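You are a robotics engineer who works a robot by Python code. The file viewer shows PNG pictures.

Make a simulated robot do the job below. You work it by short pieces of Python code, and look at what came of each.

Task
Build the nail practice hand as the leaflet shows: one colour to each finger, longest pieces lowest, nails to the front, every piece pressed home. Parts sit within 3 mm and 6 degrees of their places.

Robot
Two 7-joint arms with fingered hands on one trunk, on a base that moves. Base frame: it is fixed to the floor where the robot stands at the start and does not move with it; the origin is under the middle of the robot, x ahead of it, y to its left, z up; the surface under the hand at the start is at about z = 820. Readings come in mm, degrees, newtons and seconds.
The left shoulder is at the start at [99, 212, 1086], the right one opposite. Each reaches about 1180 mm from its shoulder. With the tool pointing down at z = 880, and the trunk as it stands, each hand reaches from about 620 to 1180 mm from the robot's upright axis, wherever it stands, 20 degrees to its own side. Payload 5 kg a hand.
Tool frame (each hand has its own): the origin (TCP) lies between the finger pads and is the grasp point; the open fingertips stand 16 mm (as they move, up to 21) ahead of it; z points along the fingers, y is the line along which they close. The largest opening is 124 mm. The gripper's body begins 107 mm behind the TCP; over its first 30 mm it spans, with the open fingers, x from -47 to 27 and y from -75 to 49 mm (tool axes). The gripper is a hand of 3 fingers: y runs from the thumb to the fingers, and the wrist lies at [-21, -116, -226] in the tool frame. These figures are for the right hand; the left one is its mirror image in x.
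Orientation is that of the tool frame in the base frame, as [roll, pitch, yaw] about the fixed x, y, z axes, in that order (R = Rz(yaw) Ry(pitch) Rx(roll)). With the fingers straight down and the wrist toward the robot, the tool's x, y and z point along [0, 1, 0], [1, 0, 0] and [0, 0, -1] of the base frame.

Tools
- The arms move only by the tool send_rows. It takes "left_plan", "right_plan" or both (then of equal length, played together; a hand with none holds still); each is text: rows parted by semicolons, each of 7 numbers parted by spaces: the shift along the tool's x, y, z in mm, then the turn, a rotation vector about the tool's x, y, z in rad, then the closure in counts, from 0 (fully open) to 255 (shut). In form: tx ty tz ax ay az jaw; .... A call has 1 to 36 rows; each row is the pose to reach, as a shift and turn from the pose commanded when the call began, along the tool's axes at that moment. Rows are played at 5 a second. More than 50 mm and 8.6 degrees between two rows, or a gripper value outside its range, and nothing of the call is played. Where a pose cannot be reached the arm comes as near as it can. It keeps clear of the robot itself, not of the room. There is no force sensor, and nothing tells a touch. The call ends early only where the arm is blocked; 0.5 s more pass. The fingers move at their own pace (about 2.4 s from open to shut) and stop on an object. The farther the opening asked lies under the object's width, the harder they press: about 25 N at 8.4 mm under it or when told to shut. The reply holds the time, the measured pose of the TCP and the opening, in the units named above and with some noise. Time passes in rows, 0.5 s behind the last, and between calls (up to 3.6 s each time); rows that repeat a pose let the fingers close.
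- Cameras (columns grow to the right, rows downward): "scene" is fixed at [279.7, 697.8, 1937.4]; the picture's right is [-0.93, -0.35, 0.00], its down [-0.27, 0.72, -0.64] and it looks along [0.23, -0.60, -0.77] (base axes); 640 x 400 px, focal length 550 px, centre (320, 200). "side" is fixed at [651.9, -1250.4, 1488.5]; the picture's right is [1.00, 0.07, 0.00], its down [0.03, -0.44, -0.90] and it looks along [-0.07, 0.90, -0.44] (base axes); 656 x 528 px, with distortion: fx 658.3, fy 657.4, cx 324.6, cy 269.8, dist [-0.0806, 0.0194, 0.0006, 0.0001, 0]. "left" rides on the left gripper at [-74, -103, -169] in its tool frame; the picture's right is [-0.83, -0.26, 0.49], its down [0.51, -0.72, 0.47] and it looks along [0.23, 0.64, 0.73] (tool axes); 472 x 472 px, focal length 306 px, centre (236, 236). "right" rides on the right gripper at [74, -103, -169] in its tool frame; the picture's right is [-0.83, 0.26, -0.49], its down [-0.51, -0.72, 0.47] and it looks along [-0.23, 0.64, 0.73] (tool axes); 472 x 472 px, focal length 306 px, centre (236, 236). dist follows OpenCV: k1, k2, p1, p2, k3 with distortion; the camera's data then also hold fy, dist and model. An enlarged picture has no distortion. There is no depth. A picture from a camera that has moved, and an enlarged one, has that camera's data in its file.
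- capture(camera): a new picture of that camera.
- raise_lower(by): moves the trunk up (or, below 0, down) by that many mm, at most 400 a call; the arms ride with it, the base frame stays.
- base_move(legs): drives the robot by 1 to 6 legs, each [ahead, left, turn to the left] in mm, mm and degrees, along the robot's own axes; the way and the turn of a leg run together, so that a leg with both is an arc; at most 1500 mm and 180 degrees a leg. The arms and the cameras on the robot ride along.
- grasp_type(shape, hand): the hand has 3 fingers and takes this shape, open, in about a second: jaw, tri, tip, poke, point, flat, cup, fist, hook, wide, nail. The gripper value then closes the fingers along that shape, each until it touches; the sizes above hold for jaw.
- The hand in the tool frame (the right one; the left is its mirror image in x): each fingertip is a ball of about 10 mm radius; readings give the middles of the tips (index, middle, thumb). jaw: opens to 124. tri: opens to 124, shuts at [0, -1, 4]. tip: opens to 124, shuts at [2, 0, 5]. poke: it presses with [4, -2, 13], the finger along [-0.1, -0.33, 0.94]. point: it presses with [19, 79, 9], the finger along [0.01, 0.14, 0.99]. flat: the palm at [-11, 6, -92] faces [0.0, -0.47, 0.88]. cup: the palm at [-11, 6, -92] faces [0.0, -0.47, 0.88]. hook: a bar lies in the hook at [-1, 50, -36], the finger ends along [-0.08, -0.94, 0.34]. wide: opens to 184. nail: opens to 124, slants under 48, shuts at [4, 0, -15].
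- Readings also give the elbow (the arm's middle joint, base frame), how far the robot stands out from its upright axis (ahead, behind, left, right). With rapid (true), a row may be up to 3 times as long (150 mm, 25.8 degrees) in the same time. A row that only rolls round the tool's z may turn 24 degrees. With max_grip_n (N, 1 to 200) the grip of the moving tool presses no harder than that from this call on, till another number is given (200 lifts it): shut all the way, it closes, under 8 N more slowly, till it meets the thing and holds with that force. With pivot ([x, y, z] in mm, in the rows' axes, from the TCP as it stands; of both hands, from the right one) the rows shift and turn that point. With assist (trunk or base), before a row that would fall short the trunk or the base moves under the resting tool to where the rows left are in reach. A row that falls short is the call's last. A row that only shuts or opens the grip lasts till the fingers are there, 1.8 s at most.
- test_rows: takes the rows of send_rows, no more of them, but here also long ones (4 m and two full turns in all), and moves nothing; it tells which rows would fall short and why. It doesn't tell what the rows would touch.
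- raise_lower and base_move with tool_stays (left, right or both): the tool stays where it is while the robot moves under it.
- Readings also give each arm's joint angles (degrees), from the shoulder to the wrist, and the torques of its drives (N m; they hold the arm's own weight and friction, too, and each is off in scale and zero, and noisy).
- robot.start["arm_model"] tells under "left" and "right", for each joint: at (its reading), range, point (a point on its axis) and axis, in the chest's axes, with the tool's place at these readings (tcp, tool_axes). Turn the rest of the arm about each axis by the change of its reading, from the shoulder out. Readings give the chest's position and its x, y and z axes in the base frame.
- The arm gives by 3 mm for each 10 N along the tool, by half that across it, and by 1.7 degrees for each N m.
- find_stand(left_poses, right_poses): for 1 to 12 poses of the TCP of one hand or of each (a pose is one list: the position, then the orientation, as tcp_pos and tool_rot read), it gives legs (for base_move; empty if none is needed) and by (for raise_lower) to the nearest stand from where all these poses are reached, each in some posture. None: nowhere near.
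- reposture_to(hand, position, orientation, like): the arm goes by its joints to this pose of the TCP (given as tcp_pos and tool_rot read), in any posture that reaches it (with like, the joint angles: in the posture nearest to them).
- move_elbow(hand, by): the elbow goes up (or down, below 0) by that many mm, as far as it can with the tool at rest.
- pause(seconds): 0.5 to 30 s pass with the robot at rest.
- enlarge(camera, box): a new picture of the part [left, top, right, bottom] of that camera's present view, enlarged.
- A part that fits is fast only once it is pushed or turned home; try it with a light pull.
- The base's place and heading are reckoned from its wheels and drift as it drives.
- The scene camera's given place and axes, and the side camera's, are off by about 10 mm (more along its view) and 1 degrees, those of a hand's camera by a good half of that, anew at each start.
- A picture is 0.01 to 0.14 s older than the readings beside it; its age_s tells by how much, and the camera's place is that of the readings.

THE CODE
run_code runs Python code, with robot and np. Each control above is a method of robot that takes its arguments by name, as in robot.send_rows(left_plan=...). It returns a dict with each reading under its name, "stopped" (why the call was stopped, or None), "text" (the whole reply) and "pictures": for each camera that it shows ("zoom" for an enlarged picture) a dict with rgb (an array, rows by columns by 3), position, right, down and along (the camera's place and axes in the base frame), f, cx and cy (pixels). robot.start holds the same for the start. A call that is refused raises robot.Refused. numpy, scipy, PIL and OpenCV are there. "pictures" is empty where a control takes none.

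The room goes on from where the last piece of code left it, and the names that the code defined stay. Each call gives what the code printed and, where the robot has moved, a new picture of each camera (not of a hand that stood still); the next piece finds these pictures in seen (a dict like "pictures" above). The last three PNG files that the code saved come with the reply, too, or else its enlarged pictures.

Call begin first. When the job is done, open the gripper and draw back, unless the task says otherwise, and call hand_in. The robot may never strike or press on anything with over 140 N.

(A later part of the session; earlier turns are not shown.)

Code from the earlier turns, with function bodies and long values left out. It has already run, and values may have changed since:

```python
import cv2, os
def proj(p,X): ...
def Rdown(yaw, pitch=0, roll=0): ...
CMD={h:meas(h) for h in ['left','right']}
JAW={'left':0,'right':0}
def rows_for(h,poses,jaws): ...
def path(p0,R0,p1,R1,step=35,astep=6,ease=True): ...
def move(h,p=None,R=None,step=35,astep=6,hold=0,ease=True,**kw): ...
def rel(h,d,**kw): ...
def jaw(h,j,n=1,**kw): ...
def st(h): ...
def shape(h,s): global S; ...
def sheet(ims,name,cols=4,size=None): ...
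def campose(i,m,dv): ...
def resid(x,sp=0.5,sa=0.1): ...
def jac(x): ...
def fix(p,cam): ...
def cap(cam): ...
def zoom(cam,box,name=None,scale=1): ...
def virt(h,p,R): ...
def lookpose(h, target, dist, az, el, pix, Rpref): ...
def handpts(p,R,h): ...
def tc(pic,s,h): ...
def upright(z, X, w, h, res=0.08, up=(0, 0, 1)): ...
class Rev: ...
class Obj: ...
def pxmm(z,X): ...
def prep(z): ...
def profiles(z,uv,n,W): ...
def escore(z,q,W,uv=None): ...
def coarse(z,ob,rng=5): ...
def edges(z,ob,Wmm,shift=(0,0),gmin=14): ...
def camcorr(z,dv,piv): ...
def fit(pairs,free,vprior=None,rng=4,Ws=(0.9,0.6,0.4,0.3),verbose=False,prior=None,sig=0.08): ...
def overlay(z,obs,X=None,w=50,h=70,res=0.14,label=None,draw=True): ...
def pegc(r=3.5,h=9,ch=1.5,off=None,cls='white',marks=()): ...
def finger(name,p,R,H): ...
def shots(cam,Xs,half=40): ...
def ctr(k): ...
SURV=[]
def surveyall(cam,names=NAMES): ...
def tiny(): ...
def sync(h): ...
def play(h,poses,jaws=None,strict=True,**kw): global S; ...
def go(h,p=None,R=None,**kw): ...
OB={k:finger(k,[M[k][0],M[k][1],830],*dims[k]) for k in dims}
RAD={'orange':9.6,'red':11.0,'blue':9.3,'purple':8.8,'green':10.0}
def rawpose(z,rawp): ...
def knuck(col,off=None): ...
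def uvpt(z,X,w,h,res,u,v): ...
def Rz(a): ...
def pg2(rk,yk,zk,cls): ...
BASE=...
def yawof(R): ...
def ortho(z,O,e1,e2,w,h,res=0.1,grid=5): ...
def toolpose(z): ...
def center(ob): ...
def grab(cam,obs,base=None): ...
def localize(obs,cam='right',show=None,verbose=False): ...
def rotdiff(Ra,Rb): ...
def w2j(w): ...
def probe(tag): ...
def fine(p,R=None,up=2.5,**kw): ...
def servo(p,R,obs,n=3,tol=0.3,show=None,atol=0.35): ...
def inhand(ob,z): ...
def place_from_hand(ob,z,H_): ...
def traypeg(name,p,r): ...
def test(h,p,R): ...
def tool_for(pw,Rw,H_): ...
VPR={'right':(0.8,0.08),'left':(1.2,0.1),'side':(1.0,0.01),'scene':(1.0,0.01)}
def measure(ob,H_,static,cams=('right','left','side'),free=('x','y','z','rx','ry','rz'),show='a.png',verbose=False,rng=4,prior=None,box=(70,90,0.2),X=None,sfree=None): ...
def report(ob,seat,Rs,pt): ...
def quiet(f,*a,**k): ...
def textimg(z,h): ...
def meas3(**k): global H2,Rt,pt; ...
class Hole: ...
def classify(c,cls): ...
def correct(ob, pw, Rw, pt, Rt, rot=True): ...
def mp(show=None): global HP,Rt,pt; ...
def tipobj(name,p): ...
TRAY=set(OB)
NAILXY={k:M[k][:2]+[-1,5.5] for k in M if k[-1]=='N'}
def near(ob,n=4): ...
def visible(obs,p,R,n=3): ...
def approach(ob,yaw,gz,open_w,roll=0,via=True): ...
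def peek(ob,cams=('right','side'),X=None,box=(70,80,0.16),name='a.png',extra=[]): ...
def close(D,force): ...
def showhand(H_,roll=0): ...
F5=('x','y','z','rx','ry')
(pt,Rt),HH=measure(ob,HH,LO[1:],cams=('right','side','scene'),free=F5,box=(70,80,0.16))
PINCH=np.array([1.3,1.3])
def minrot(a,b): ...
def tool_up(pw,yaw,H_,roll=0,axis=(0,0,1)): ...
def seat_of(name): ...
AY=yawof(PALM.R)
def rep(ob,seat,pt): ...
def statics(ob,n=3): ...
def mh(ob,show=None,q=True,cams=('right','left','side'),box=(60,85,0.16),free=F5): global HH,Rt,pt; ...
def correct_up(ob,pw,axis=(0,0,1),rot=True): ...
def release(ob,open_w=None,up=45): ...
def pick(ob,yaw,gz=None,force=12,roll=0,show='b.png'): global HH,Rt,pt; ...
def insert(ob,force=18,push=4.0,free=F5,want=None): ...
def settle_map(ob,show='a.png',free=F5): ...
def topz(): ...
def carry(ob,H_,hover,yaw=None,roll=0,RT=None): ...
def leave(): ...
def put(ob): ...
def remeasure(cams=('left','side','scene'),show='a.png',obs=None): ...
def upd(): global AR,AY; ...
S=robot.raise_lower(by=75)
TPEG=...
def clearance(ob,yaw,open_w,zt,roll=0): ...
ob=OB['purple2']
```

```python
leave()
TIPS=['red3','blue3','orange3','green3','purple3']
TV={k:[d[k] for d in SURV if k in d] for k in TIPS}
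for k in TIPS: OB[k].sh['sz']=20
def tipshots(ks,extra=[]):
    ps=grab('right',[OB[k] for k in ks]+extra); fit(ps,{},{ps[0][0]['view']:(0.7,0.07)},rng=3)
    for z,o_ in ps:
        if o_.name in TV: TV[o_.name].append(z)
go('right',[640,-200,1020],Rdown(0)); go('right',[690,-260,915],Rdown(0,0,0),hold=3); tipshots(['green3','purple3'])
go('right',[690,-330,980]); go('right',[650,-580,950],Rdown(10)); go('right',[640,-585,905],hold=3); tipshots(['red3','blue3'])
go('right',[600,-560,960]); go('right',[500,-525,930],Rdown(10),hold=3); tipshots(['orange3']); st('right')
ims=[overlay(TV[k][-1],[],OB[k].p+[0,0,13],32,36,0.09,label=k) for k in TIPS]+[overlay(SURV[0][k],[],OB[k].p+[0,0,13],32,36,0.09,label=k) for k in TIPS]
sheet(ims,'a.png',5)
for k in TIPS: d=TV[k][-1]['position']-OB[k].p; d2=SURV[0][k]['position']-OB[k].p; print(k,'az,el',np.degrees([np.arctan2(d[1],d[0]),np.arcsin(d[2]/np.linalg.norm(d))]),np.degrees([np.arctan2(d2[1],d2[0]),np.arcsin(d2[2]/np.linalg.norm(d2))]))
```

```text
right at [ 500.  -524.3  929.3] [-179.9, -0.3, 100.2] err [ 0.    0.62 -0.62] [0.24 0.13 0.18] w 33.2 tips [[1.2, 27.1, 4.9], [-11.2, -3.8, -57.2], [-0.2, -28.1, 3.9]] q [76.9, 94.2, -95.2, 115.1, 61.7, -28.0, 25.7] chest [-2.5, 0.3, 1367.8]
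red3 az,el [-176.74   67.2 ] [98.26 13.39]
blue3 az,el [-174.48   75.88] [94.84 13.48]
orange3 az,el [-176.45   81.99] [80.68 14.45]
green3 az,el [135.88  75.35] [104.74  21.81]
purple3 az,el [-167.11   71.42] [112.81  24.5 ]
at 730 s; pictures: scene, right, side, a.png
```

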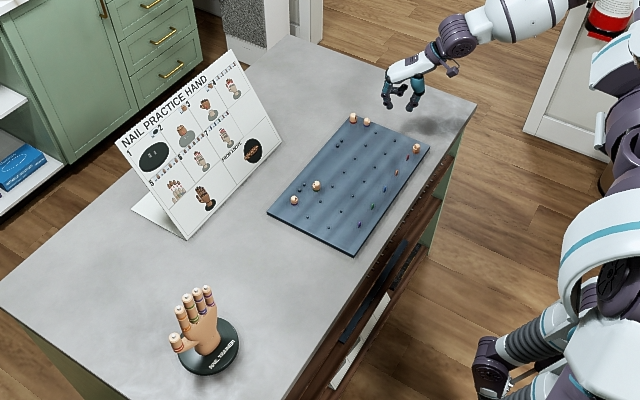

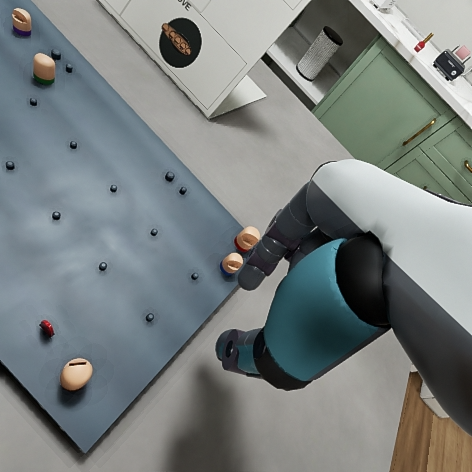

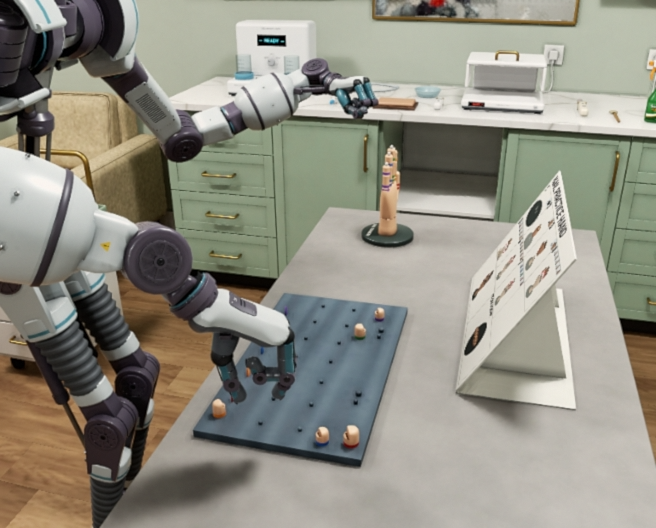

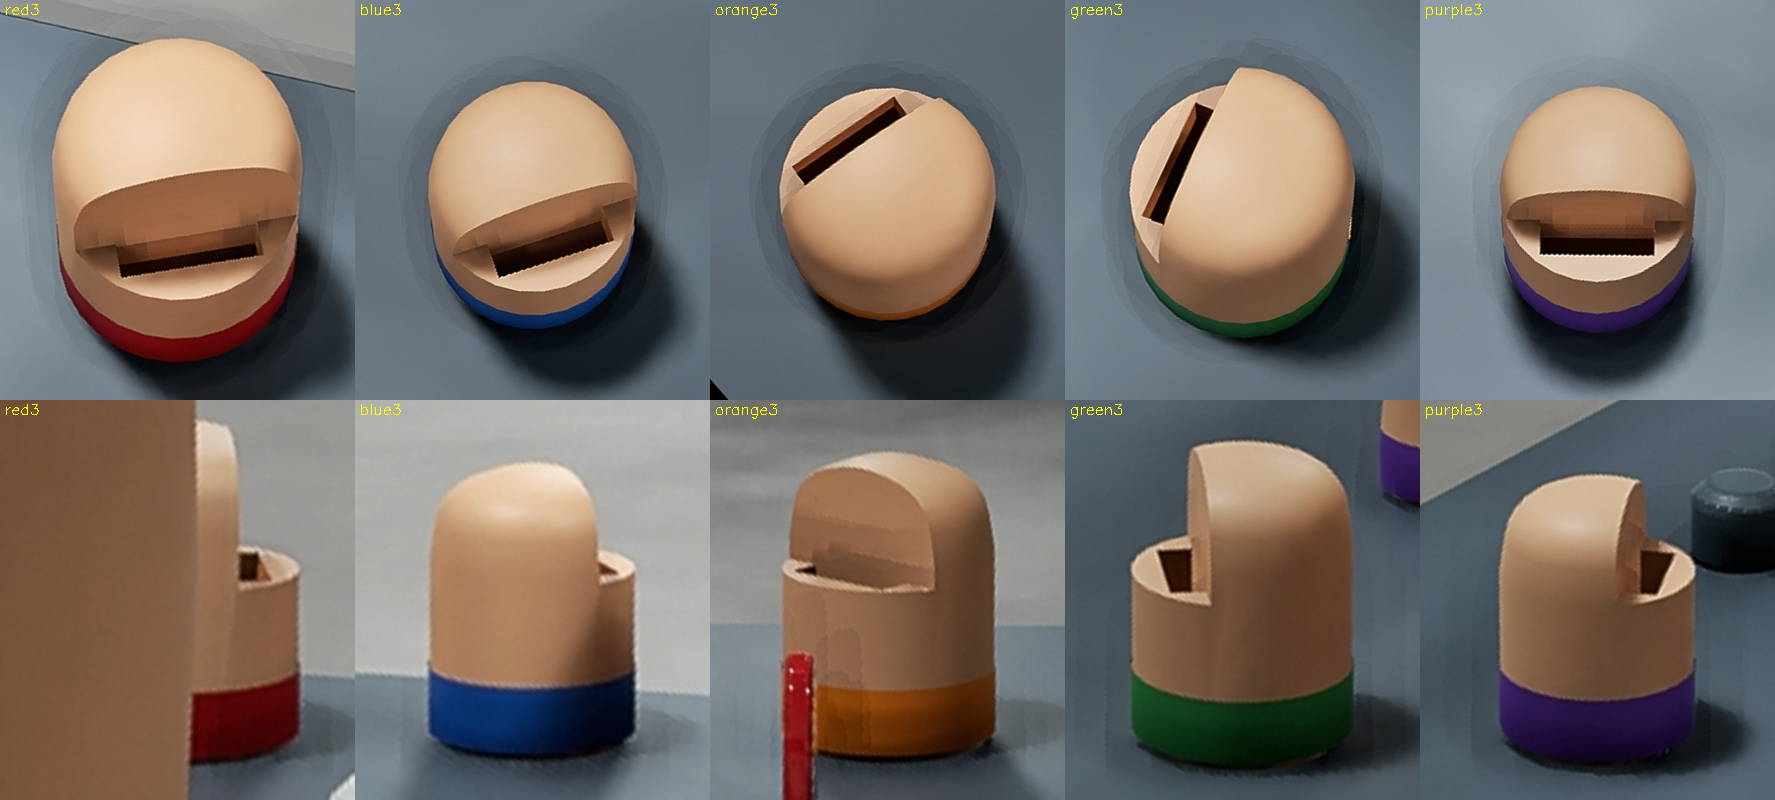

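```python
src2=r'''
def dome_r(s,z):
    t=np.clip((np.asarray(z,float)-(s['H']-s['dh']))/s['dh'],0,1); return s['R']*np.maximum(1-t**s['pw'],0)**(1/s['pw'])
def tipprof(s):
    a=np.radians([0,12,24,36,48,60,72,84]); e=2/s['pw']
    return [(s['R']-s['cb'],0),(s['R'],s['cb']),(s['R'],s['hb'])]+[(s['R']*np.cos(t)**e,s['H']-s['dh']+s['dh']*np.sin(t)**e) for t in a]
class TipBody(Rev):
    def inside(s,sh,X): return Rev.inside(s,sh,X)&~((X[...,0]<-sh['xc']+0.12)&(X[...,2]>sh['hs']-0.12))
class Curve:
    """fn(sh,t)->points; nrm(sh,t)->normals of the two faces that meet there"""
    def __init__(s,fn,nrm,n,cls='skin',crease=True): s.fn=fn; s.nrm=nrm; s.n=n; s.cls=cls; s.crease=crease
    def inside(s,sh,X): return np.zeros(X.shape[:-1],bool)
    def points(s,sh,par): return s.fn(sh,par[:,0])
    def samples(s,sh,C,ds=0.7):
        n=max(3,int(s.n*0.7/ds)); t=(np.arange(n)+.5)/n; X=s.fn(sh,t); T=s.fn(sh,t+1e-3)-s.fn(sh,t-1e-3); T/=np.linalg.norm(T,axis=1)[:,None]+1e-12
        Na,Nb=[np.broadcast_to(np.array(a,float),X.shape) for a in s.nrm(sh,t)]; d=C-X; d/=np.linalg.norm(d,axis=1)[:,None]
        a=(Na*d).sum(1); b=(Nb*d).sum(1); sil=a*b<0; cr=(a>0.1)&(b>0.1)&s.crease
        k=(sil|cr)&(np.abs((T*d).sum(1))<0.93)
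        if not k.any(): return None
        N=np.where(sil[:,None],Na*np.abs(b)[:,None]+Nb*np.abs(a)[:,None],Na-Nb); N=N/(np.linalg.norm(N,axis=1)[:,None]+1e-12)
        cl=[(s.cls if q else 'any') for q in sil[k]]
        return np.c_[t,0*t][k],N[k],T[k],cl,[None]*int(k.sum())
def cutpts(s,t):
    # outline of the flat face, from one foot over the top to the other
    zs_=np.linspace(s['hs'],s['H'],400); r=dome_r(s,zs_); ok=r>s['xc']; zs_,y=zs_[ok],np.sqrt(r[ok]**2-s['xc']**2)
    ztop=s['H']-s['dh']+s['dh']*(1-(s['xc']/s['R'])**s['pw'])**(1/s['pw']); zs_=np.r_[zs_,ztop]; y=np.r_[y,0]
    ang=np.arctan2(zs_-s['hs'],y); u=np.where(t<.5,t,1-t)*np.pi
    return np.c_[np.full(len(t),-s['xc']),np.where(t<.5,1,-1)*np.interp(u,ang,y),np.interp(u,ang,zs_)]
def cutn(s,t):
    X=cutpts(s,t); r=np.hypot(X[:,0],X[:,1]); dr=(dome_r(s,X[:,2]+0.02)-dome_r(s,X[:,2]-0.02))/0.04
    N=np.c_[X[:,0]/r,X[:,1]/r,-dr]; return [-1,0,0],N/np.linalg.norm(N,axis=1)[:,None]
def rimpts(s,t):
    a=np.pi+(2*t-1)*np.arccos(s['xc']/s['R']); return np.c_[s['R']*np.cos(a),s['R']*np.sin(a),np.full(len(t),s['hs'])]
def tipobj(name,p,yaw,H,ws):
    col=name[:-1]
    body=TipBody(tipprof,[col,col]+['skin']*8,marks=[(2,col,'skin')],keep=lambda sh,X:(X[:,2]<sh['hs'])|(X[:,0]>-sh['xc']))
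    cut=Curve(cutpts,cutn,40); rim=Curve(rimpts,lambda s,t:([0,0,1],rimpts(s,t)*[1,1,0]/s['R']),30)
    front=Curve(lambda s,t:np.c_[np.full(len(t),-s['xs']),(t-.5)*s['ws']*0.94,np.full(len(t),s['hs'])],lambda s,t:([0,0,1],[1,0,0]),16,cls='any')
    ends=[Curve((lambda g:(lambda s,t:np.c_[-s['xs']+0.2+t*2.6,np.full(len(t),g*s['ws']/2),np.full(len(t),s['hs'])]))(g),(lambda g:(lambda s,t:([0,0,1],[0,-g,0])))(g),5,cls='any') for g in(1,-1)]
    return Obj(name,[body,cut,rim,front]+ends,p,Rz(yaw),dict(R=RAD[col],cb=1.0,hb=7,hs=16,H=H,dh=9,pw=2.2,xc=3.0,xs=6.8,ws=ws,sz=20))
'''
open('lib2.py','w').write(src2); exec(src2)
init={'red3':(14,30,13.1),'blue3':(25,26,11.2),'orange3':(-143,26.5,11.3),'green3':(-161,28,11.7),'purple3':(12.5,25,10.2)}
for k,(y,H,ws) in init.items(): OB[k]=tipobj(k,OB[k].p,y,H,ws); OB[k].sh['xs']=RAD[k[:-1]]*0.7; OB[k].sh['xc']=OB[k].sh['xs']-3.9
ps=[(z,OB[k]) for k in TIPS for z in TV[k] if z['cam']!='scene']
res=fit(ps,{k:['rz','H','hs','xc','xs','ws','dh'] for k in TIPS},rng=0,Ws=(1.5,1.2,1.0,0.8),prior={k:dict(rz=5,H=2,hs=2,xc=1,xs=1,ws=.5,dh=2) for k in TIPS})
res=fit(ps,{k:['x','y','rz','H','hs','xc','xs','ws','dh','pw'] for k in TIPS},rng=0,Ws=(0.8,0.6,0.5,0.4,0.3),prior={k:dict(rz=5,H=2,hs=2,xc=1,xs=1,ws=.5,dh=2,pw=.3) for k in TIPS})
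for k in TIPS: print(k,OB[k].p,round(yawof(OB[k].R),1),{a:round(float(b),2) for a,b in OB[k].sh.items()})
ims=[overlay(TV[k][-1],OB[k],OB[k].p+[0,0,13],32,36,0.09,label=k) for k in TIPS]+[overlay(SURV[0][k],OB[k],OB[k].p+[0,0,13],32,36,0.09,label=k) for k in TIPS]
sheet(ims,'a.png',5)
```

```text
red3 [ 629.08 -515.74  835.42] 13.2 {'R': 11.0, 'cb': 1.0, 'hb': 7.0, 'hs': 16.07, 'H': 29.04, 'dh': 9.54, 'pw': 2.85, 'xc': 4.67, 'xs': 7.86, 'ws': 12.69, 'sz': 20.0}
blue3 [ 587.   -515.68  835.3 ] 24.0 {'R': 9.3, 'cb': 1.0, 'hb': 7.0, 'hs': 16.1, 'H': 25.05, 'dh': 9.17, 'pw': 2.77, 'xc': 3.41, 'xs': 6.61, 'ws': 10.71, 'sz': 20.0}
orange3 [ 422.71 -461.61  835.1 ] -141.6 {'R': 9.6, 'cb': 1.0, 'hb': 7.0, 'hs': 16.04, 'H': 26.02, 'dh': 7.97, 'pw': 2.52, 'xc': 3.69, 'xs': 6.95, 'ws': 11.01, 'sz': 20.0}
green3 [ 634.73 -225.06  835.05] -158.2 {'R': 10.0, 'cb': 1.0, 'hb': 7.0, 'hs': 16.05, 'H': 27.0, 'dh': 9.01, 'pw': 2.8, 'xc': 3.91, 'xs': 7.2, 'ws': 11.44, 'sz': 20.0}
purple3 [ 670.73 -158.95  835.06] 12.2 {'R': 8.8, 'cb': 1.0, 'hb': 7.0, 'hs': 16.1, 'H': 24.1, 'dh': 9.29, 'pw': 2.81, 'xc': 3.12, 'xs': 6.26, 'ws': 10.1, 'sz': 20.0}
at 730 s; pictures: a.png
```

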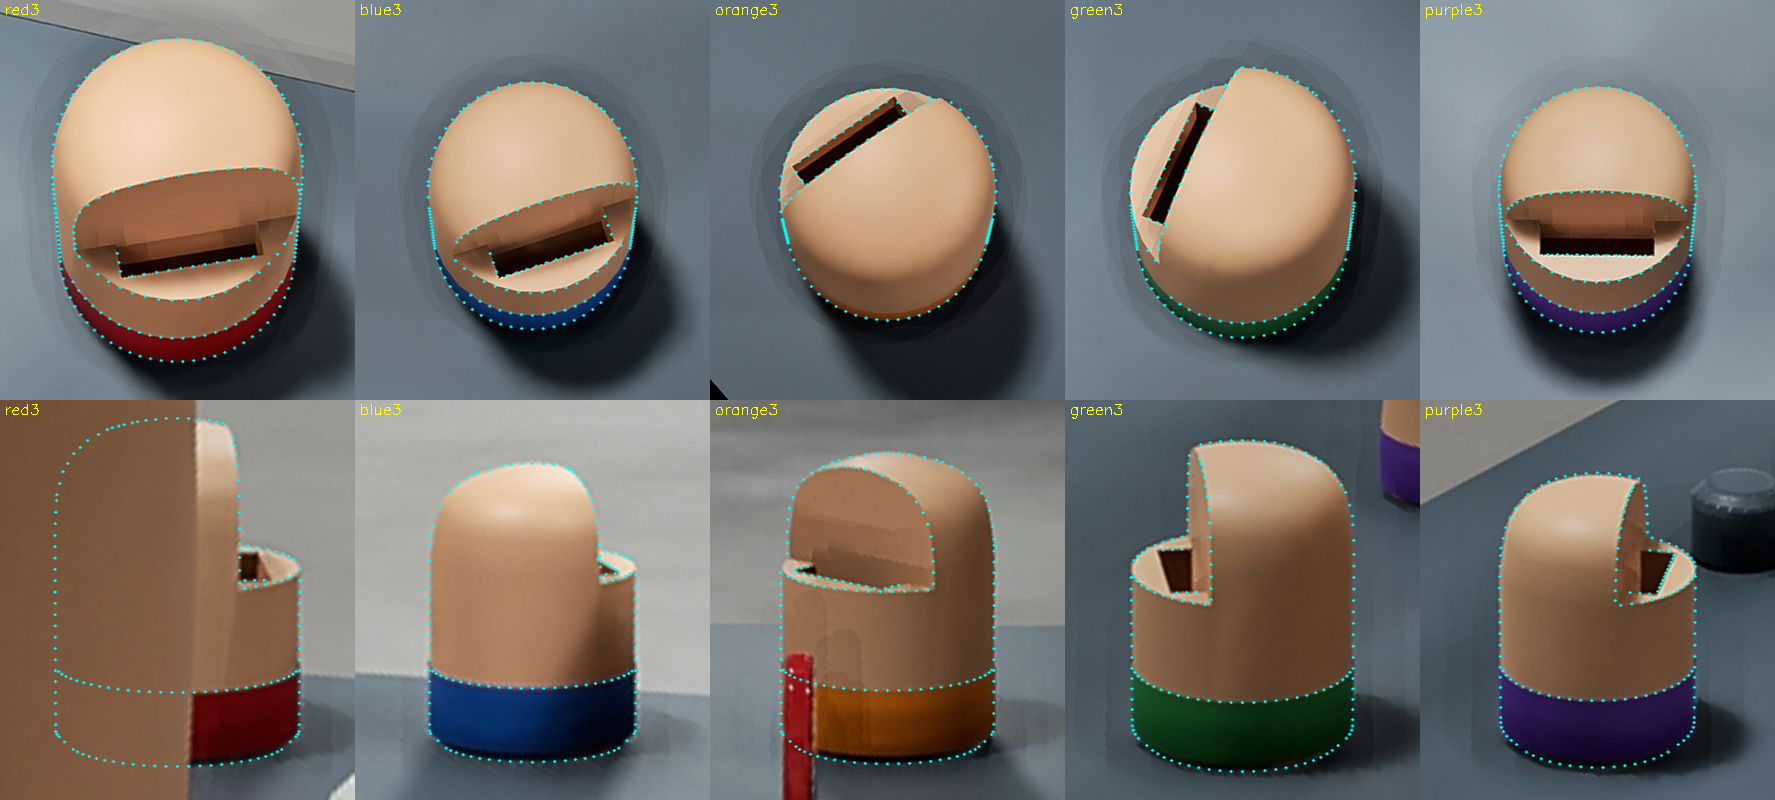

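```python
for k in TIPS:
    OB[k].sh.update(hs=16.05,dh=9.2,pw=2.8); OB[k].sh['H']=round(OB[k].sh['H'])
def testseq(h,seq):
    ps=[]; p,R=CMD[h]
    for p1,R1 in seq: ps+=path(p,R,np.array(p1,float),R1,150,24,ease=False); p,R=ps[-1]
    return robot.test_rows(**{h+'_plan':rows_for(h,ps,[JAW[h]]*len(ps))})['text']
for k in['green3','orange3']:
    o_=OB[k]; y=yawof(o_.R)%360
    for yy in(y,y-15):
        t=testseq('right',[([o_.p[0],o_.p[1],930],Rdown(60)),([o_.p[0],o_.p[1],930],Rdown(140)),([o_.p[0],o_.p[1],930],Rdown(yy)),([o_.p[0],o_.p[1],852],Rdown(yy))]); print(k,round(yy),t[:420].replace('\n',' | '))
for k in TIPS:
    o_=OB[k]; y=yawof(o_.R); print(k,round(y),[(d,clearance(o_,y+d,2*o_.sh['R']+9,852)) for d in(-15,0,15,90)])
```

```text
green3 202 right hand would fall short: row 10, 11 (row 10: joint 6, 7 at its end (1 is at the shoulder); short by 2.0 mm and 44.0 degrees; another posture of the arm reaches the last pose; with assist the robot looks for a place from which the rows are in reach) | right fingertips at the last pose, as now bent (base frame): [[610.0, -236.0, 847.0], [634.0, -212.0, 909.0], [660.0, -215.0, 848.0]]
green3 187 every row is in reach | right fingertips at the last pose, as now bent (base frame): [[608.0, -229.0, 847.0], [637.0, -213.0, 909.0], [662.0, -222.0, 848.0]]
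orange3 218 right hand would fall short: row 10, 11, 12 (row 10: joint 6, 7 at its end (1 is at the shoulder); short by 2.0 mm and 37.0 degrees; another posture of the arm reaches the last pose; with assist the robot looks for a place from which the rows are in reach) | right fingertips at the last pose, as now bent (base frame): [[402.0, -480.0, 847.0], [418.0, -450.0, 909.0], [445.0, -445.0, 848.0]]
orange3 203 right hand would fall short: row 10, 11 (row 10: joint 6, 7 at its end (1 is at the shoulder); short by 2.0 mm and 31.0 degrees; another posture of the arm reaches the last pose; with assist the robot looks for a place from which the rows are in reach) | right fingertips at the last pose, as now bent (base frame): [[398.0, -474.0, 847.0], [422.0, -450.0, 909.0], [448.0, -451.0, 848.0]]
red3 13 [(-15, (-16.6, 'blue3')), (0, (-12.2, 'blue3')), (15, (-3.3, 'blue3')), (90, (23.1, 'blue3'))]
blue3 24 [(-15, (-14.8, 'red3')), (0, (-7.2, 'red3')), (15, (1.6, 'red3')), (90, (10.7, 'peg'))]
orange3 -142 [(-15, (20.9, 'redN')), (0, (15.0, 'redN')), (15, (10.1, 'redN')), (90, (22.7, 'redN'))]
green3 -158 [(-15, (-4.8, 'peg')), (0, (-0.0, 'peg')), (15, (4.0, 'peg')), (90, (6.0, 'peg'))]
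purple3 12 [(-15, (24.8, 'peg')), (0, (29.8, 'peg')), (15, (27.0, 'peg')), (90, (8.2, 'peg'))]
at 730 s; pictures: scene, side
```

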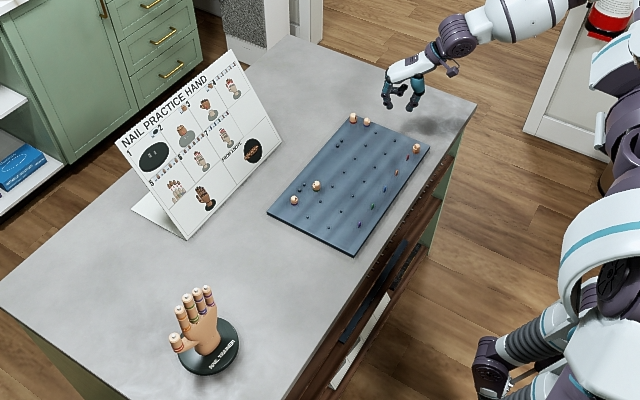

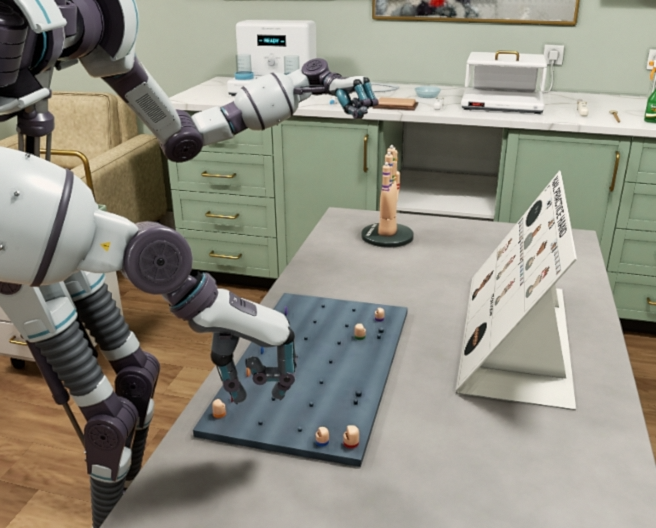

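```python
def tpeg(i,xy):
    c=Rev(lambda s:[(s['rp'],0),(s['rp'],s['hp']-s['ch']),(s['rp']-s['ch'],s['hp'])],['any','any'])
    return Obj('peg%d'%i,[c],[xy[0],xy[1]+1,835.1],None,dict(rp=3.42,hp=8,ch=1.4,sz=9,H=4))
LM=[tpeg(i,q) for i,q in enumerate(TPEG) if q[0]<625]
NAILS=['redN','orangeN','blueN','greenN','purpleN']
NV_={k:[d[k] for d in SURV if k in d] for k in NAILS}
nd={k:Obj(k,[],[*NAILXY[k],835.1],None,dict(H=14,sz=16)) for k in NAILS}
ps=[]; tp=[OB[k] for k in TIPS]
def gather(cam):
    global ps
    b=cap(cam); q=grab(cam,tp+LM,b); ps+=q
    for z,o_ in grab(cam,list(nd.values()),b): NV_[o_.name].append(z); ps.append((z,tp[0])) if False else None
for p,a in [([500,-525,960],(10,-10,0)),([540,-400,950],(45,0,0)),([560,-270,950],(20,0,0)),([500,-250,950],(-15,-15,0)),([530,-330,960],(100,0,0))]:
    go('right',p,Rdown(*a),hold=3); gather('right')
go('right',[620,-200,1100],Rdown(20)); gather('side')
vp={z['view']:((0.7,0.07) if z['cam']=='right' else (0.5,0.01)) for z,_ in ps}
res=fit(ps,{o_.name:['x','y'] for o_ in LM},vp,rng=3,Ws=(0.8,0.6,0.4,0.3))
print(res['dv'])
for o_ in LM: print(o_.name,o_.p,[res['info'][i]['n'] for i,(z,q) in enumerate(ps) if q is o_])
byview={z['view']:z for z,_ in ps}
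for k in NAILS:
    for z in NV_[k]:
        if z['view'] in byview: rawpose(z,byview[z['view']])
sheet([overlay(z,q,center(q),14,16,0.1) for z,q in ps if q in LM][:36],'a.png',12)
```

```text
{456: array([ 0.71, -0.08, -0.71, -0.02,  0.02, -0.03]), 457: array([ 0.65,  0.36,  0.09, -0.08, -0.06,  0.03]), 458: array([-0.01, -0.49,  0.01, -0.05,  0.03,  0.03]), 459: array([-0.62, -0.38, -0.62, -0.  ,  0.04, -0.06]), 460: array([ 1.72, -1.26,  0.3 , -0.03, -0.05, -0.07]), 461: array([-0.07,  0.47,  0.12, -0.02,  0.01, -0.02])}
peg0 [ 557.33 -115.88  835.1 ] [15, 20, 29, 0, 7]
peg1 [ 619.17 -127.49  835.1 ] [13, 25, 21, 5, 6]
peg2 [ 545.78 -176.61  835.1 ] [16, 28, 19, 12, 8]
peg3 [ 607.78 -188.51  835.1 ] [20, 24, 17, 0, 7]
peg6 [ 534.9  -237.32  835.1 ] [16, 25, 10, 13, 3]
peg7 [ 596.26 -249.13  835.1 ] [17, 21, 20, 13, 20, 9]
peg8 [ 523.12 -298.4   835.1 ] [29, 4, 6, 23, 12]
peg9 [ 584.77 -310.4   835.1 ] [14, 25, 5, 9, 3, 8]
peg10 [ 511.41 -359.4   835.1 ] [26, 23, 9, 0, 18, 12]
peg11 [ 573.26 -370.76  835.1 ] [11, 30, 9, 0, 25, 10]
peg13 [ 500.3  -419.27  835.1 ] [16, 11, 7, 26, 5]
peg15 [ 561.76 -431.5   835.1 ] [24, 18, 10, 0, 12]
peg16 [ 488.96 -480.22  835.1 ] [19, 9, 3, 7]
peg17 [ 551.61 -491.93  835.1 ] [15, 15, 8, 3]
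at 748 s; pictures: scene, right, side, a.png
```

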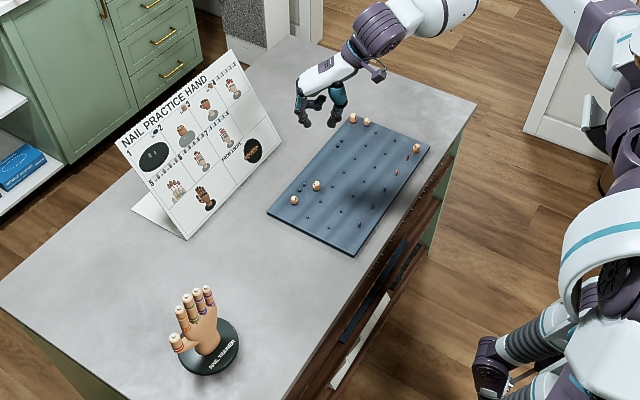

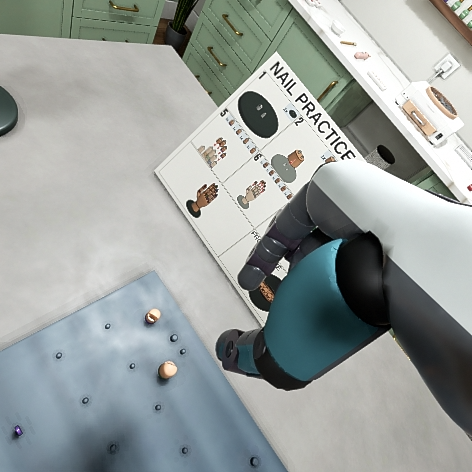

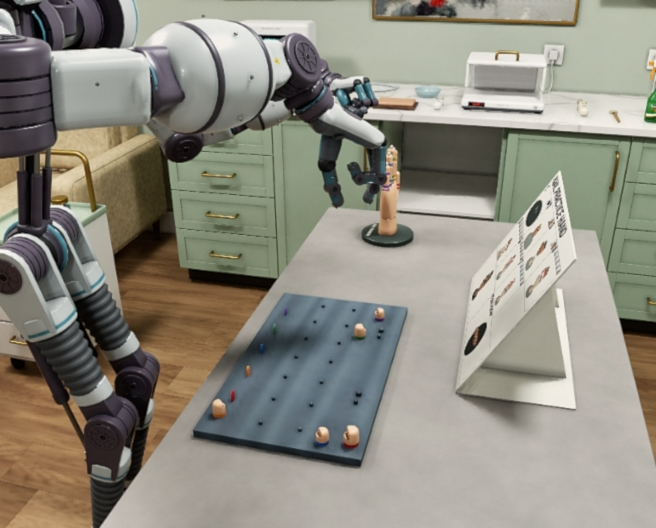

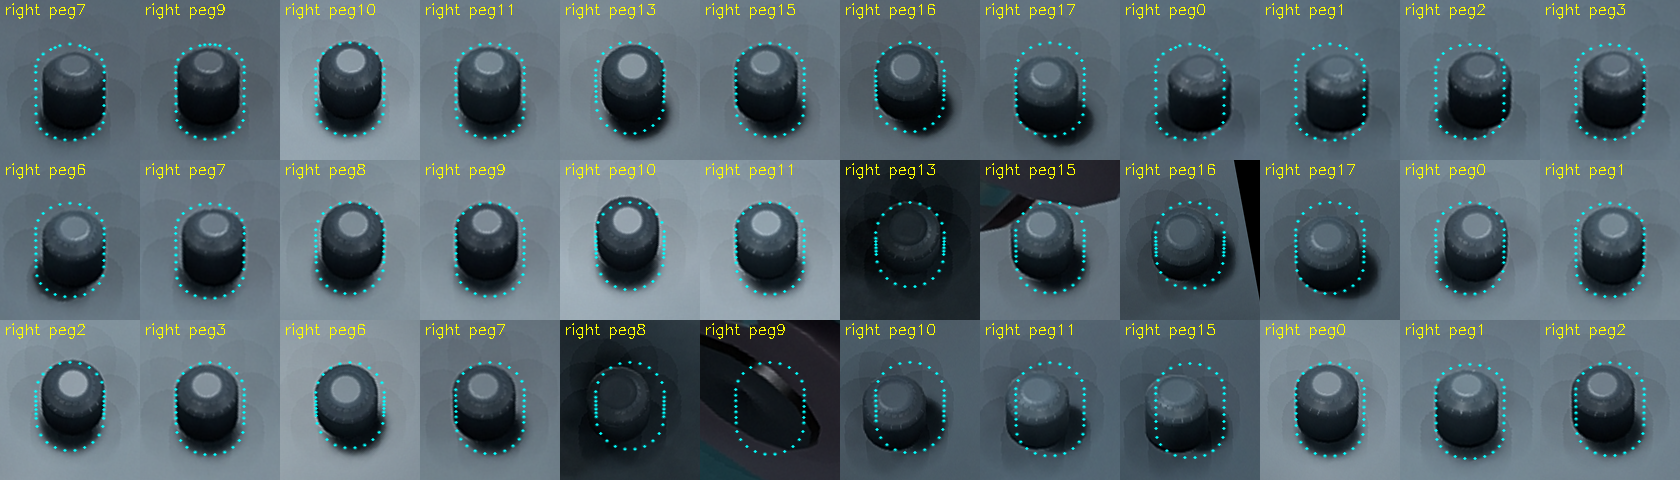

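```python
for o_ in LM: o_.sh.update(rp=3.1,hp=6.8,ch=1.5); o_.p[2]=835.2
res=fit(ps,{o_.name:['x','y'] for o_ in LM},vp,rng=2,Ws=(0.6,0.5,0.4,0.3))
res=fit(ps,{o_.name:['x','y','z','rp','hp','ch'] for o_ in LM},vp,rng=0,Ws=(0.5,0.4,0.3,0.3),prior={o_.name:dict(rp=.2,hp=.5,ch=.2,z=.5) for o_ in LM})
print(np.array([[o_.p[2],o_.sh['rp'],o_.sh['hp'],o_.sh['ch']] for o_ in LM]).T)
mz,mr,mh_,mc=np.median([[o_.p[2],o_.sh['rp'],o_.sh['hp'],o_.sh['ch']] for o_ in LM],0)
for o_ in LM: o_.sh.update(rp=mr,hp=mh_,ch=mc); o_.p[2]=mz
res=fit(ps,{o_.name:['x','y'] for o_ in LM},vp,rng=0,Ws=(0.5,0.4,0.3))
for o_ in LM: print(o_.name,Rz(10.75)@(o_.p-[566,-280,0]),[res['info'][i]['n'] for i,(z,q) in enumerate(ps) if q is o_])
byview={z['view']:z for z,_ in ps}
for k in NAILS:
    for z in NV_[k]:
        if z['view'] in byview: rawpose(z,byview[z['view']])
sheet([overlay(z,q,center(q),14,16,0.1) for z,q in ps if q in LM][:36],'a.png',12)
```

```text
[[835.02 835.1  835.12 835.14 835.02 835.18 835.1  835.2  835.17 835.37 835.3  834.92 835.31 835.39]
 [  3.15   3.14   3.15   3.14   3.15   3.14   3.14   3.12   3.14   3.27   3.15   3.15   3.15   3.15]
 [  6.33   6.34   6.2    6.33   6.37   6.31   6.34   6.4    6.29   6.98   6.3    7.02   6.24   6.32]
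 [  1.58   1.57   1.58   1.58   1.57   1.58   1.57   1.56   1.57   1.47   1.58   1.47   1.59   1.58]]
peg0 [-37.96 160.16 835.15] [40, 39, 40, 0, 32]
peg1 [ 24.82 160.23 835.15] [36, 40, 40, 0, 30]
peg2 [-37.89  98.37 835.15] [40, 36, 39, 4, 37]
peg3 [ 24.91  98.44 835.15] [44, 40, 40, 0, 34]
peg6 [-37.81  36.57 835.15] [34, 33, 23, 27, 23]
peg7 [ 24.98  36.63 835.15] [43, 40, 33, 39, 40, 39]
peg8 [-37.72 -25.25 835.15] [37, 13, 11, 35, 28]
peg9 [ 25.07 -25.17 835.15] [45, 40, 4, 36, 2, 34]
peg10 [-37.66 -87.06 835.15] [36, 34, 27, 0, 32, 42]
peg11 [ 23.93 -88.12 835.15] [17, 18, 11, 0, 27, 9]
peg13 [ -37.56 -148.85  835.15] [32, 24, 29, 31, 26]
peg15 [  23.94 -149.3   835.15] [16, 7, 7, 0, 6]
peg16 [ -37.49 -210.68  835.15] [31, 27, 33, 22]
peg17 [  25.3  -210.62  835.15] [32, 23, 9, 19]
at 748 s; pictures: a.png
```

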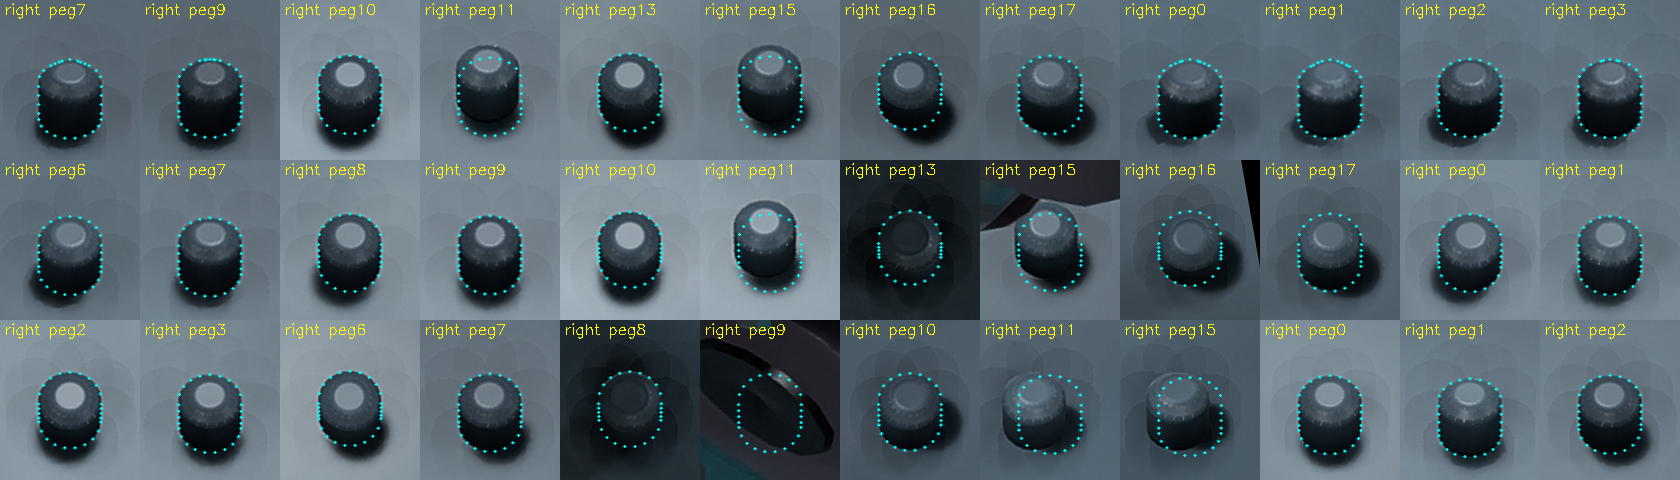

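```python
for o_ in LM:
    if o_.name=='peg11': o_.p=Rz(-10.75)@[25.15,-86.98,835.15]+[566,-280,0]
    if o_.name=='peg15': o_.p=Rz(-10.75)@[25.22,-148.8,835.15]+[566,-280,0]
def near(ob,n=4):
    c=[OB[k] for k in TRAY if k!=ob.name]+LM; return sorted(c,key=lambda o_:np.linalg.norm(o_.p-ob.p))
def visible(obs,p,R,n=5):
    v=virt('right',p,R); out=[]
    for o_ in obs:
        X=center(o_)
        if (X-v['position'])@v['along']<50: continue
        u,w=proj(v,X)
        if 20<u<452 and 20<w<452 and (u<195 or w>425 or w<140 or (u<235 and w<240)): out.append(o_)
    return out[:n]
F6=F5+('rz',)
def approach(ob,yaw,gz,open_w,roll=0,via=True,shp='tip',pinch=None,pitch=0):
    pinch=PINCH if pinch is None else pinch
    Rg=Rdown(yaw,pitch,roll); pg_=ob.p+[0,0,gz]-Rg@[pinch[0],pinch[1],4.5]
    if S['right_shape']!=shp: shape('right',shp)
    jaw('right',w2j(open_w),2)
    if via:
        y0=(yawof(CMD['right'][1])-90+135)%360-135
        if CMD['right'][0][1]>-40: go('right',[max(600,pg_[0]),np.clip(pg_[1],-600,-60),1060],Rdown((yaw+y0)/2))
        go('right',[max(540,pg_[0]),pg_[1],950],Rg)
    go('right',[pg_[0],pg_[1],max(pg_[2]+40,900)],Rg,step=25); go('right',pg_+[0,0,30],Rg,step=12,hold=2)
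    LO=[ob]+visible(near(ob),pg_+[0,0,15],Rg)
    pt,Rt=servo(pg_+[0,0,30],Rg,LO,n=1)
    move('right',CMD['right'][0]+pg_-pt+[0,0,2.5],Rg@Rt.T@CMD['right'][1],step=7,hold=2)
    pt,Rt=localize(LO); move('right',CMD['right'][0]+pg_-pt,hold=3)
    pt,Rt=servo(pg_,Rg,LO,n=3,tol=0.45,atol=0.6); return pt,Rt,LO
def pick(ob,yaw,gz=None,force=12,roll=0,show='b.png',open_w=None,shp='tip',pinch=None,via=True):
    global pt,Rt,HH
    gz=gz or ob.sh['H']-9
    pt,Rt,LO=approach(ob,yaw,gz,open_w or 2*ob.sh['R']+14,roll,shp=shp,pinch=pinch,via=via)
    o0=ob.copy(); HH=(Rt.T@(ob.p-pt),Rt.T@ob.R)
    close(2*ob.sh['R']-(4 if shp=='tri' else 0),force); print(' closed w',S['right_grip_width'],S['right_fingertips'])
    rel('right',[0,0,12],step=3,ease=False); rel('right',[0,0,30],step=12,hold=2)
    LO=visible(near(ob),*CMD['right'])
    (pt,Rt),HH=measure(ob,HH,LO,cams=('right','side','scene'),free=F6,box=(50,50,0.14),show=show,prior=dict(x=3,y=3,z=3,rx=5,ry=5,rz=8)); showhand(HH); print(' w',S['right_grip_width'],'turned',rotdiff(ob.R,o0.R))
    TRAY.discard(ob.name)
ob=OB['red3']; pick(ob,yawof(ob.R)+90,gz=13.5)
```

```text
servo err [-0.73 -0.37 -1.33] [ 0.11  0.26 -0.04]
 servo err [0.24 0.6  0.23] [ 0.2  -0.28 -0.09]
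 servo err [-0.38 -0.62 -0.09] [ 0.22 -0.26 -0.07]
 servo err [ 0.77 -0.06  0.25] [ 0.19 -0.29 -0.09]
 closed w 21.5 [[1.9, 19.0, 5.0], [-13.0, -3.2, -69.9], [0.1, -18.3, 3.0]]
  n ri:blue3 169/170 ri:peg17 27/27 ri:peg15 26/26 ri:peg16 29/31 ri:peg13 27/28 ri:red3 154/163 si:red3 52/67 si:blue3 184/191 si:peg17 25/27 si:peg15 22/23 si:peg16 23/24 si:peg13 25/26 sc:red3 11/24 sc:blue3 148/172 sc:peg17 23/42 sc:peg15 21/35 sc:peg16 9/40 sc:peg13 12/34
  sd [0.05 0.15 0.15 0.48 0.21 0.37]
  in hand: bottom [-0.05  1.17 17.16] axis [ 0.01  0.05 -1.  ] tilt deg (x,y) [0.52 2.7 ] at pinch height [0.06 1.77 4.5 ] grip height 12.7
 w 21.5 turned [-2.78 -0.8   0.18]
at 766 s; pictures: scene, right, side, b.png
```

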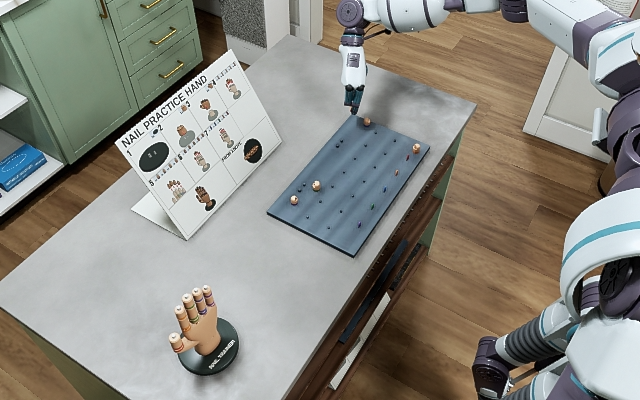

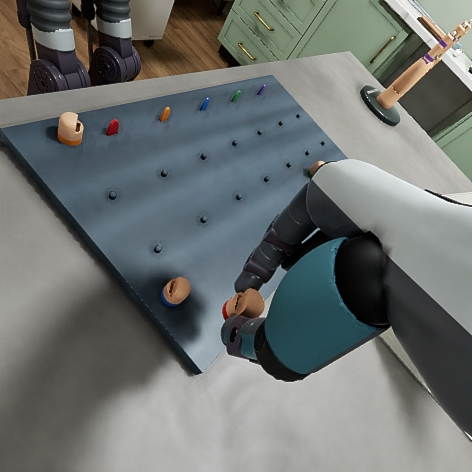

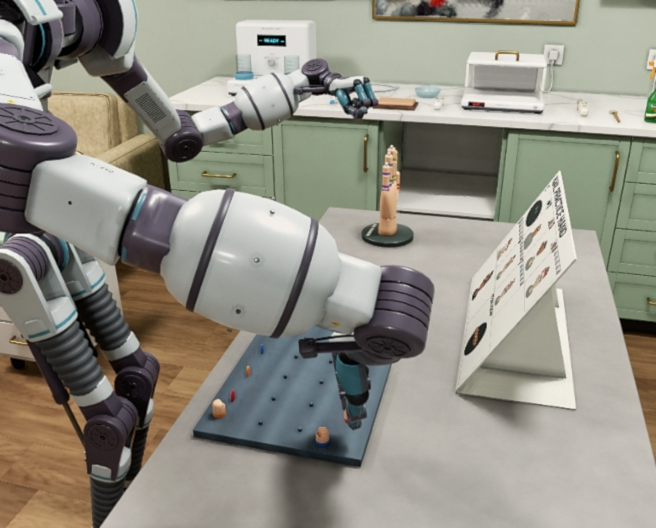

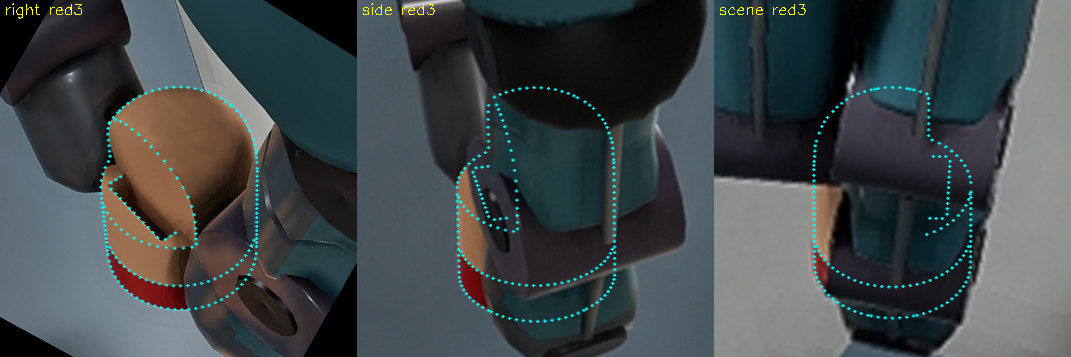

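```python
def setdown(ob,xy,yaw,show='a.png'):
    global pt,Rt,HH
    dest=np.array([xy[0],xy[1],835.15])
    pT_,RT_=tool_up(dest+[0,0,8],yaw,HH)
    p=CMD['right'][0]; go('right',[p[0],p[1],925],step=15); go('right',[pT_[0],pT_[1],925],RT_,step=25); go('right',pT_,RT_,step=12,hold=3)
    LO=visible(sorted([OB[k] for k in TRAY]+LM,key=lambda o_:np.linalg.norm(o_.p-dest)),*CMD['right'])
    def mm():
        global pt,Rt,HH
        (pt,Rt),HH=quiet(measure,ob,HH,LO,cams=('right','side'),free=F6,show=None,prior=dict(x=3,y=3,z=3,rx=3,ry=3,rz=5)); print('  over',ob.p-dest,'tilt',np.degrees((ob.R@[0,0,1])[:2]),'true-cmd',pt-CMD['right'][0])
    mm(); move('right',*correct_up(ob,dest+[0,0,3]),step=3,astep=1.5,hold=3); mm()
    rel('right',[0,0,dest[2]-ob.p[2]-0.4],step=1.6,ease=False,hold=3); mm()
    if ob.p[2]-dest[2]>0.7: rel('right',[0,0,-1.3],hold=3); mm()
    D=2*ob.sh['R']; play('right',[CMD['right']]*5,[w2j(w) for w in(D-3,D+1,D+5,D+9,D+14)]); jaw('right',w2j(D+14),2)
    rel('right',[0,0,40],step=8,hold=3); TRAY.add(ob.name)
    ob.R=minrot(ob.R@[0,0,1],[0,0,1])@ob.R; ob.p[2]=835.15; relocate(ob,show)
def relocate(ob,show='a.png'):
    LO=visible(near(ob),*CMD['right']); o0=ob.copy()
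    ps=grab('right',[ob]+LO)+grab('side',[ob]+LO[:2])
    res=fit(ps,{ob.name:['x','y','rz']},{z['view']:VPR[z['cam']] for z,_ in ps},rng=4,prior={ob.name:dict(rz=6)})
    print(' stands at',ob.p,'yaw %.1f'%yawof(ob.R),'moved',ob.p-o0.p,[(z['cam'][:2],res['info'][i]['n'],res['info'][i]['nall']) for i,(z,q) in enumerate(ps) if q is ob])
    if show: sheet([overlay(z,ob,center(ob),50,50,0.14) for z,q in ps if q is ob],show)
setdown(ob,[640,-340],75)
```

```text
over [-0.34 -1.06  8.77] tilt [ 0.58 -1.45] true-cmd [ 0.2  -0.78  1.05]
  over [-0.34 -0.86  2.73] tilt [ 0.02 -0.2 ] true-cmd [-0.11 -1.67  0.73]
  over [-0.33 -0.87  0.63] tilt [ 0.   -0.31] true-cmd [-0.09 -1.69  1.71]
 stands at [ 639.87 -341.06  835.15] yaw -17.2 moved [ 0.2  -0.19  0.  ] [('ri', 200, 202), ('si', 155, 178)]
at 779 s; pictures: scene, right, side, a.png
```

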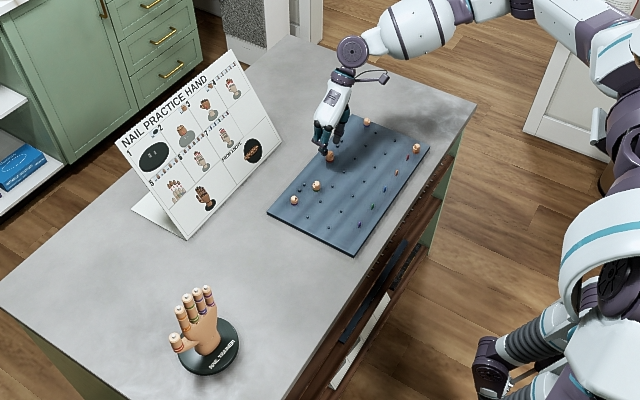

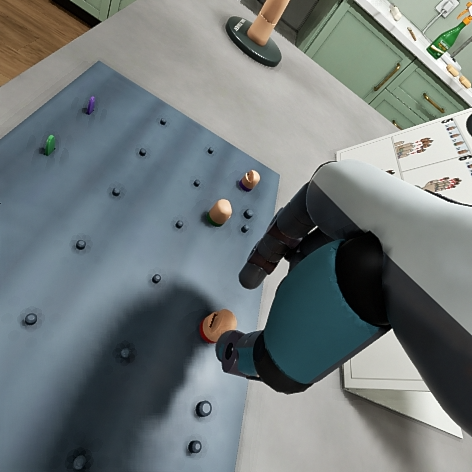

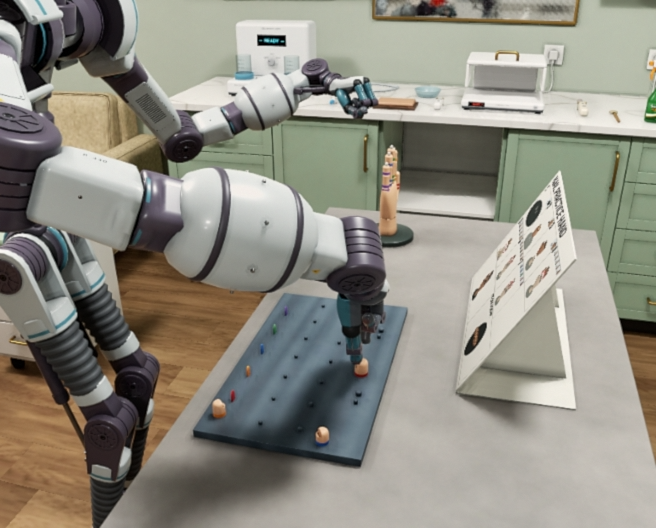

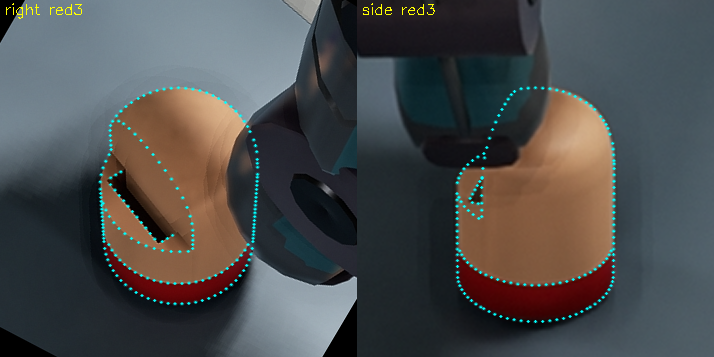

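```python
def pick(ob,yaw,gz=None,force=12,roll=0,show='b.png',open_w=None,shp='tip',pinch=None,via=True,pitch=0):
    global pt,Rt,HH
    gz=gz or ob.sh['H']-9
    pt,Rt,LO=approach(ob,yaw,gz,open_w or 2*ob.sh['R']+14,roll,shp=shp,pinch=pinch,via=via,pitch=pitch)
    o0=ob.copy(); HH=(Rt.T@(ob.p-pt),Rt.T@ob.R)
    close(2*ob.sh['R']-(4 if shp=='tri' else 0),force); print(' closed w',S['right_grip_width'],S['right_fingertips'])
    rel('right',[0,0,12],step=3,ease=False); rel('right',[0,0,30],step=12,hold=2)
    LO=visible(near(ob),*CMD['right'])
    (pt,Rt),HH=quiet(measure,ob,HH,LO,cams=('right','side','scene'),free=F6,box=(50,50,0.14),show=show,prior=dict(x=3,y=3,z=3,rx=5,ry=5,rz=8)); showhand(HH); print(' w',S['right_grip_width'],'turned',rotdiff(ob.R,o0.R))
    TRAY.discard(ob.name)
rel('right',[0,0,50]); shape('right','tri')
pick(ob,yawof(ob.R),gz=13.6,shp='tri',pinch=(0,2.8),pitch=-2,open_w=38)
```

```text
servo err [ 0.26  0.38 -1.33] [-0.07  0.08  0.  ]
 servo err [-0.25 -0.09 -0.06] [-0.06  0.06  0.02]
 closed w 16.7 [[12.0, 17.1, 4.2], [-13.3, 17.1, 2.8], [0.0, -15.4, 3.0]]
  in hand: bottom [-0.44  3.18 17.7 ] axis [-0.01  0.05 -1.  ] tilt deg (x,y) [-0.43  2.73] at pinch height [-0.54  3.82  4.5 ] grip height 13.2
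 w 16.7 turned [0.69 0.49 0.72]
at 799 s; pictures: scene, right, side, b.png
```

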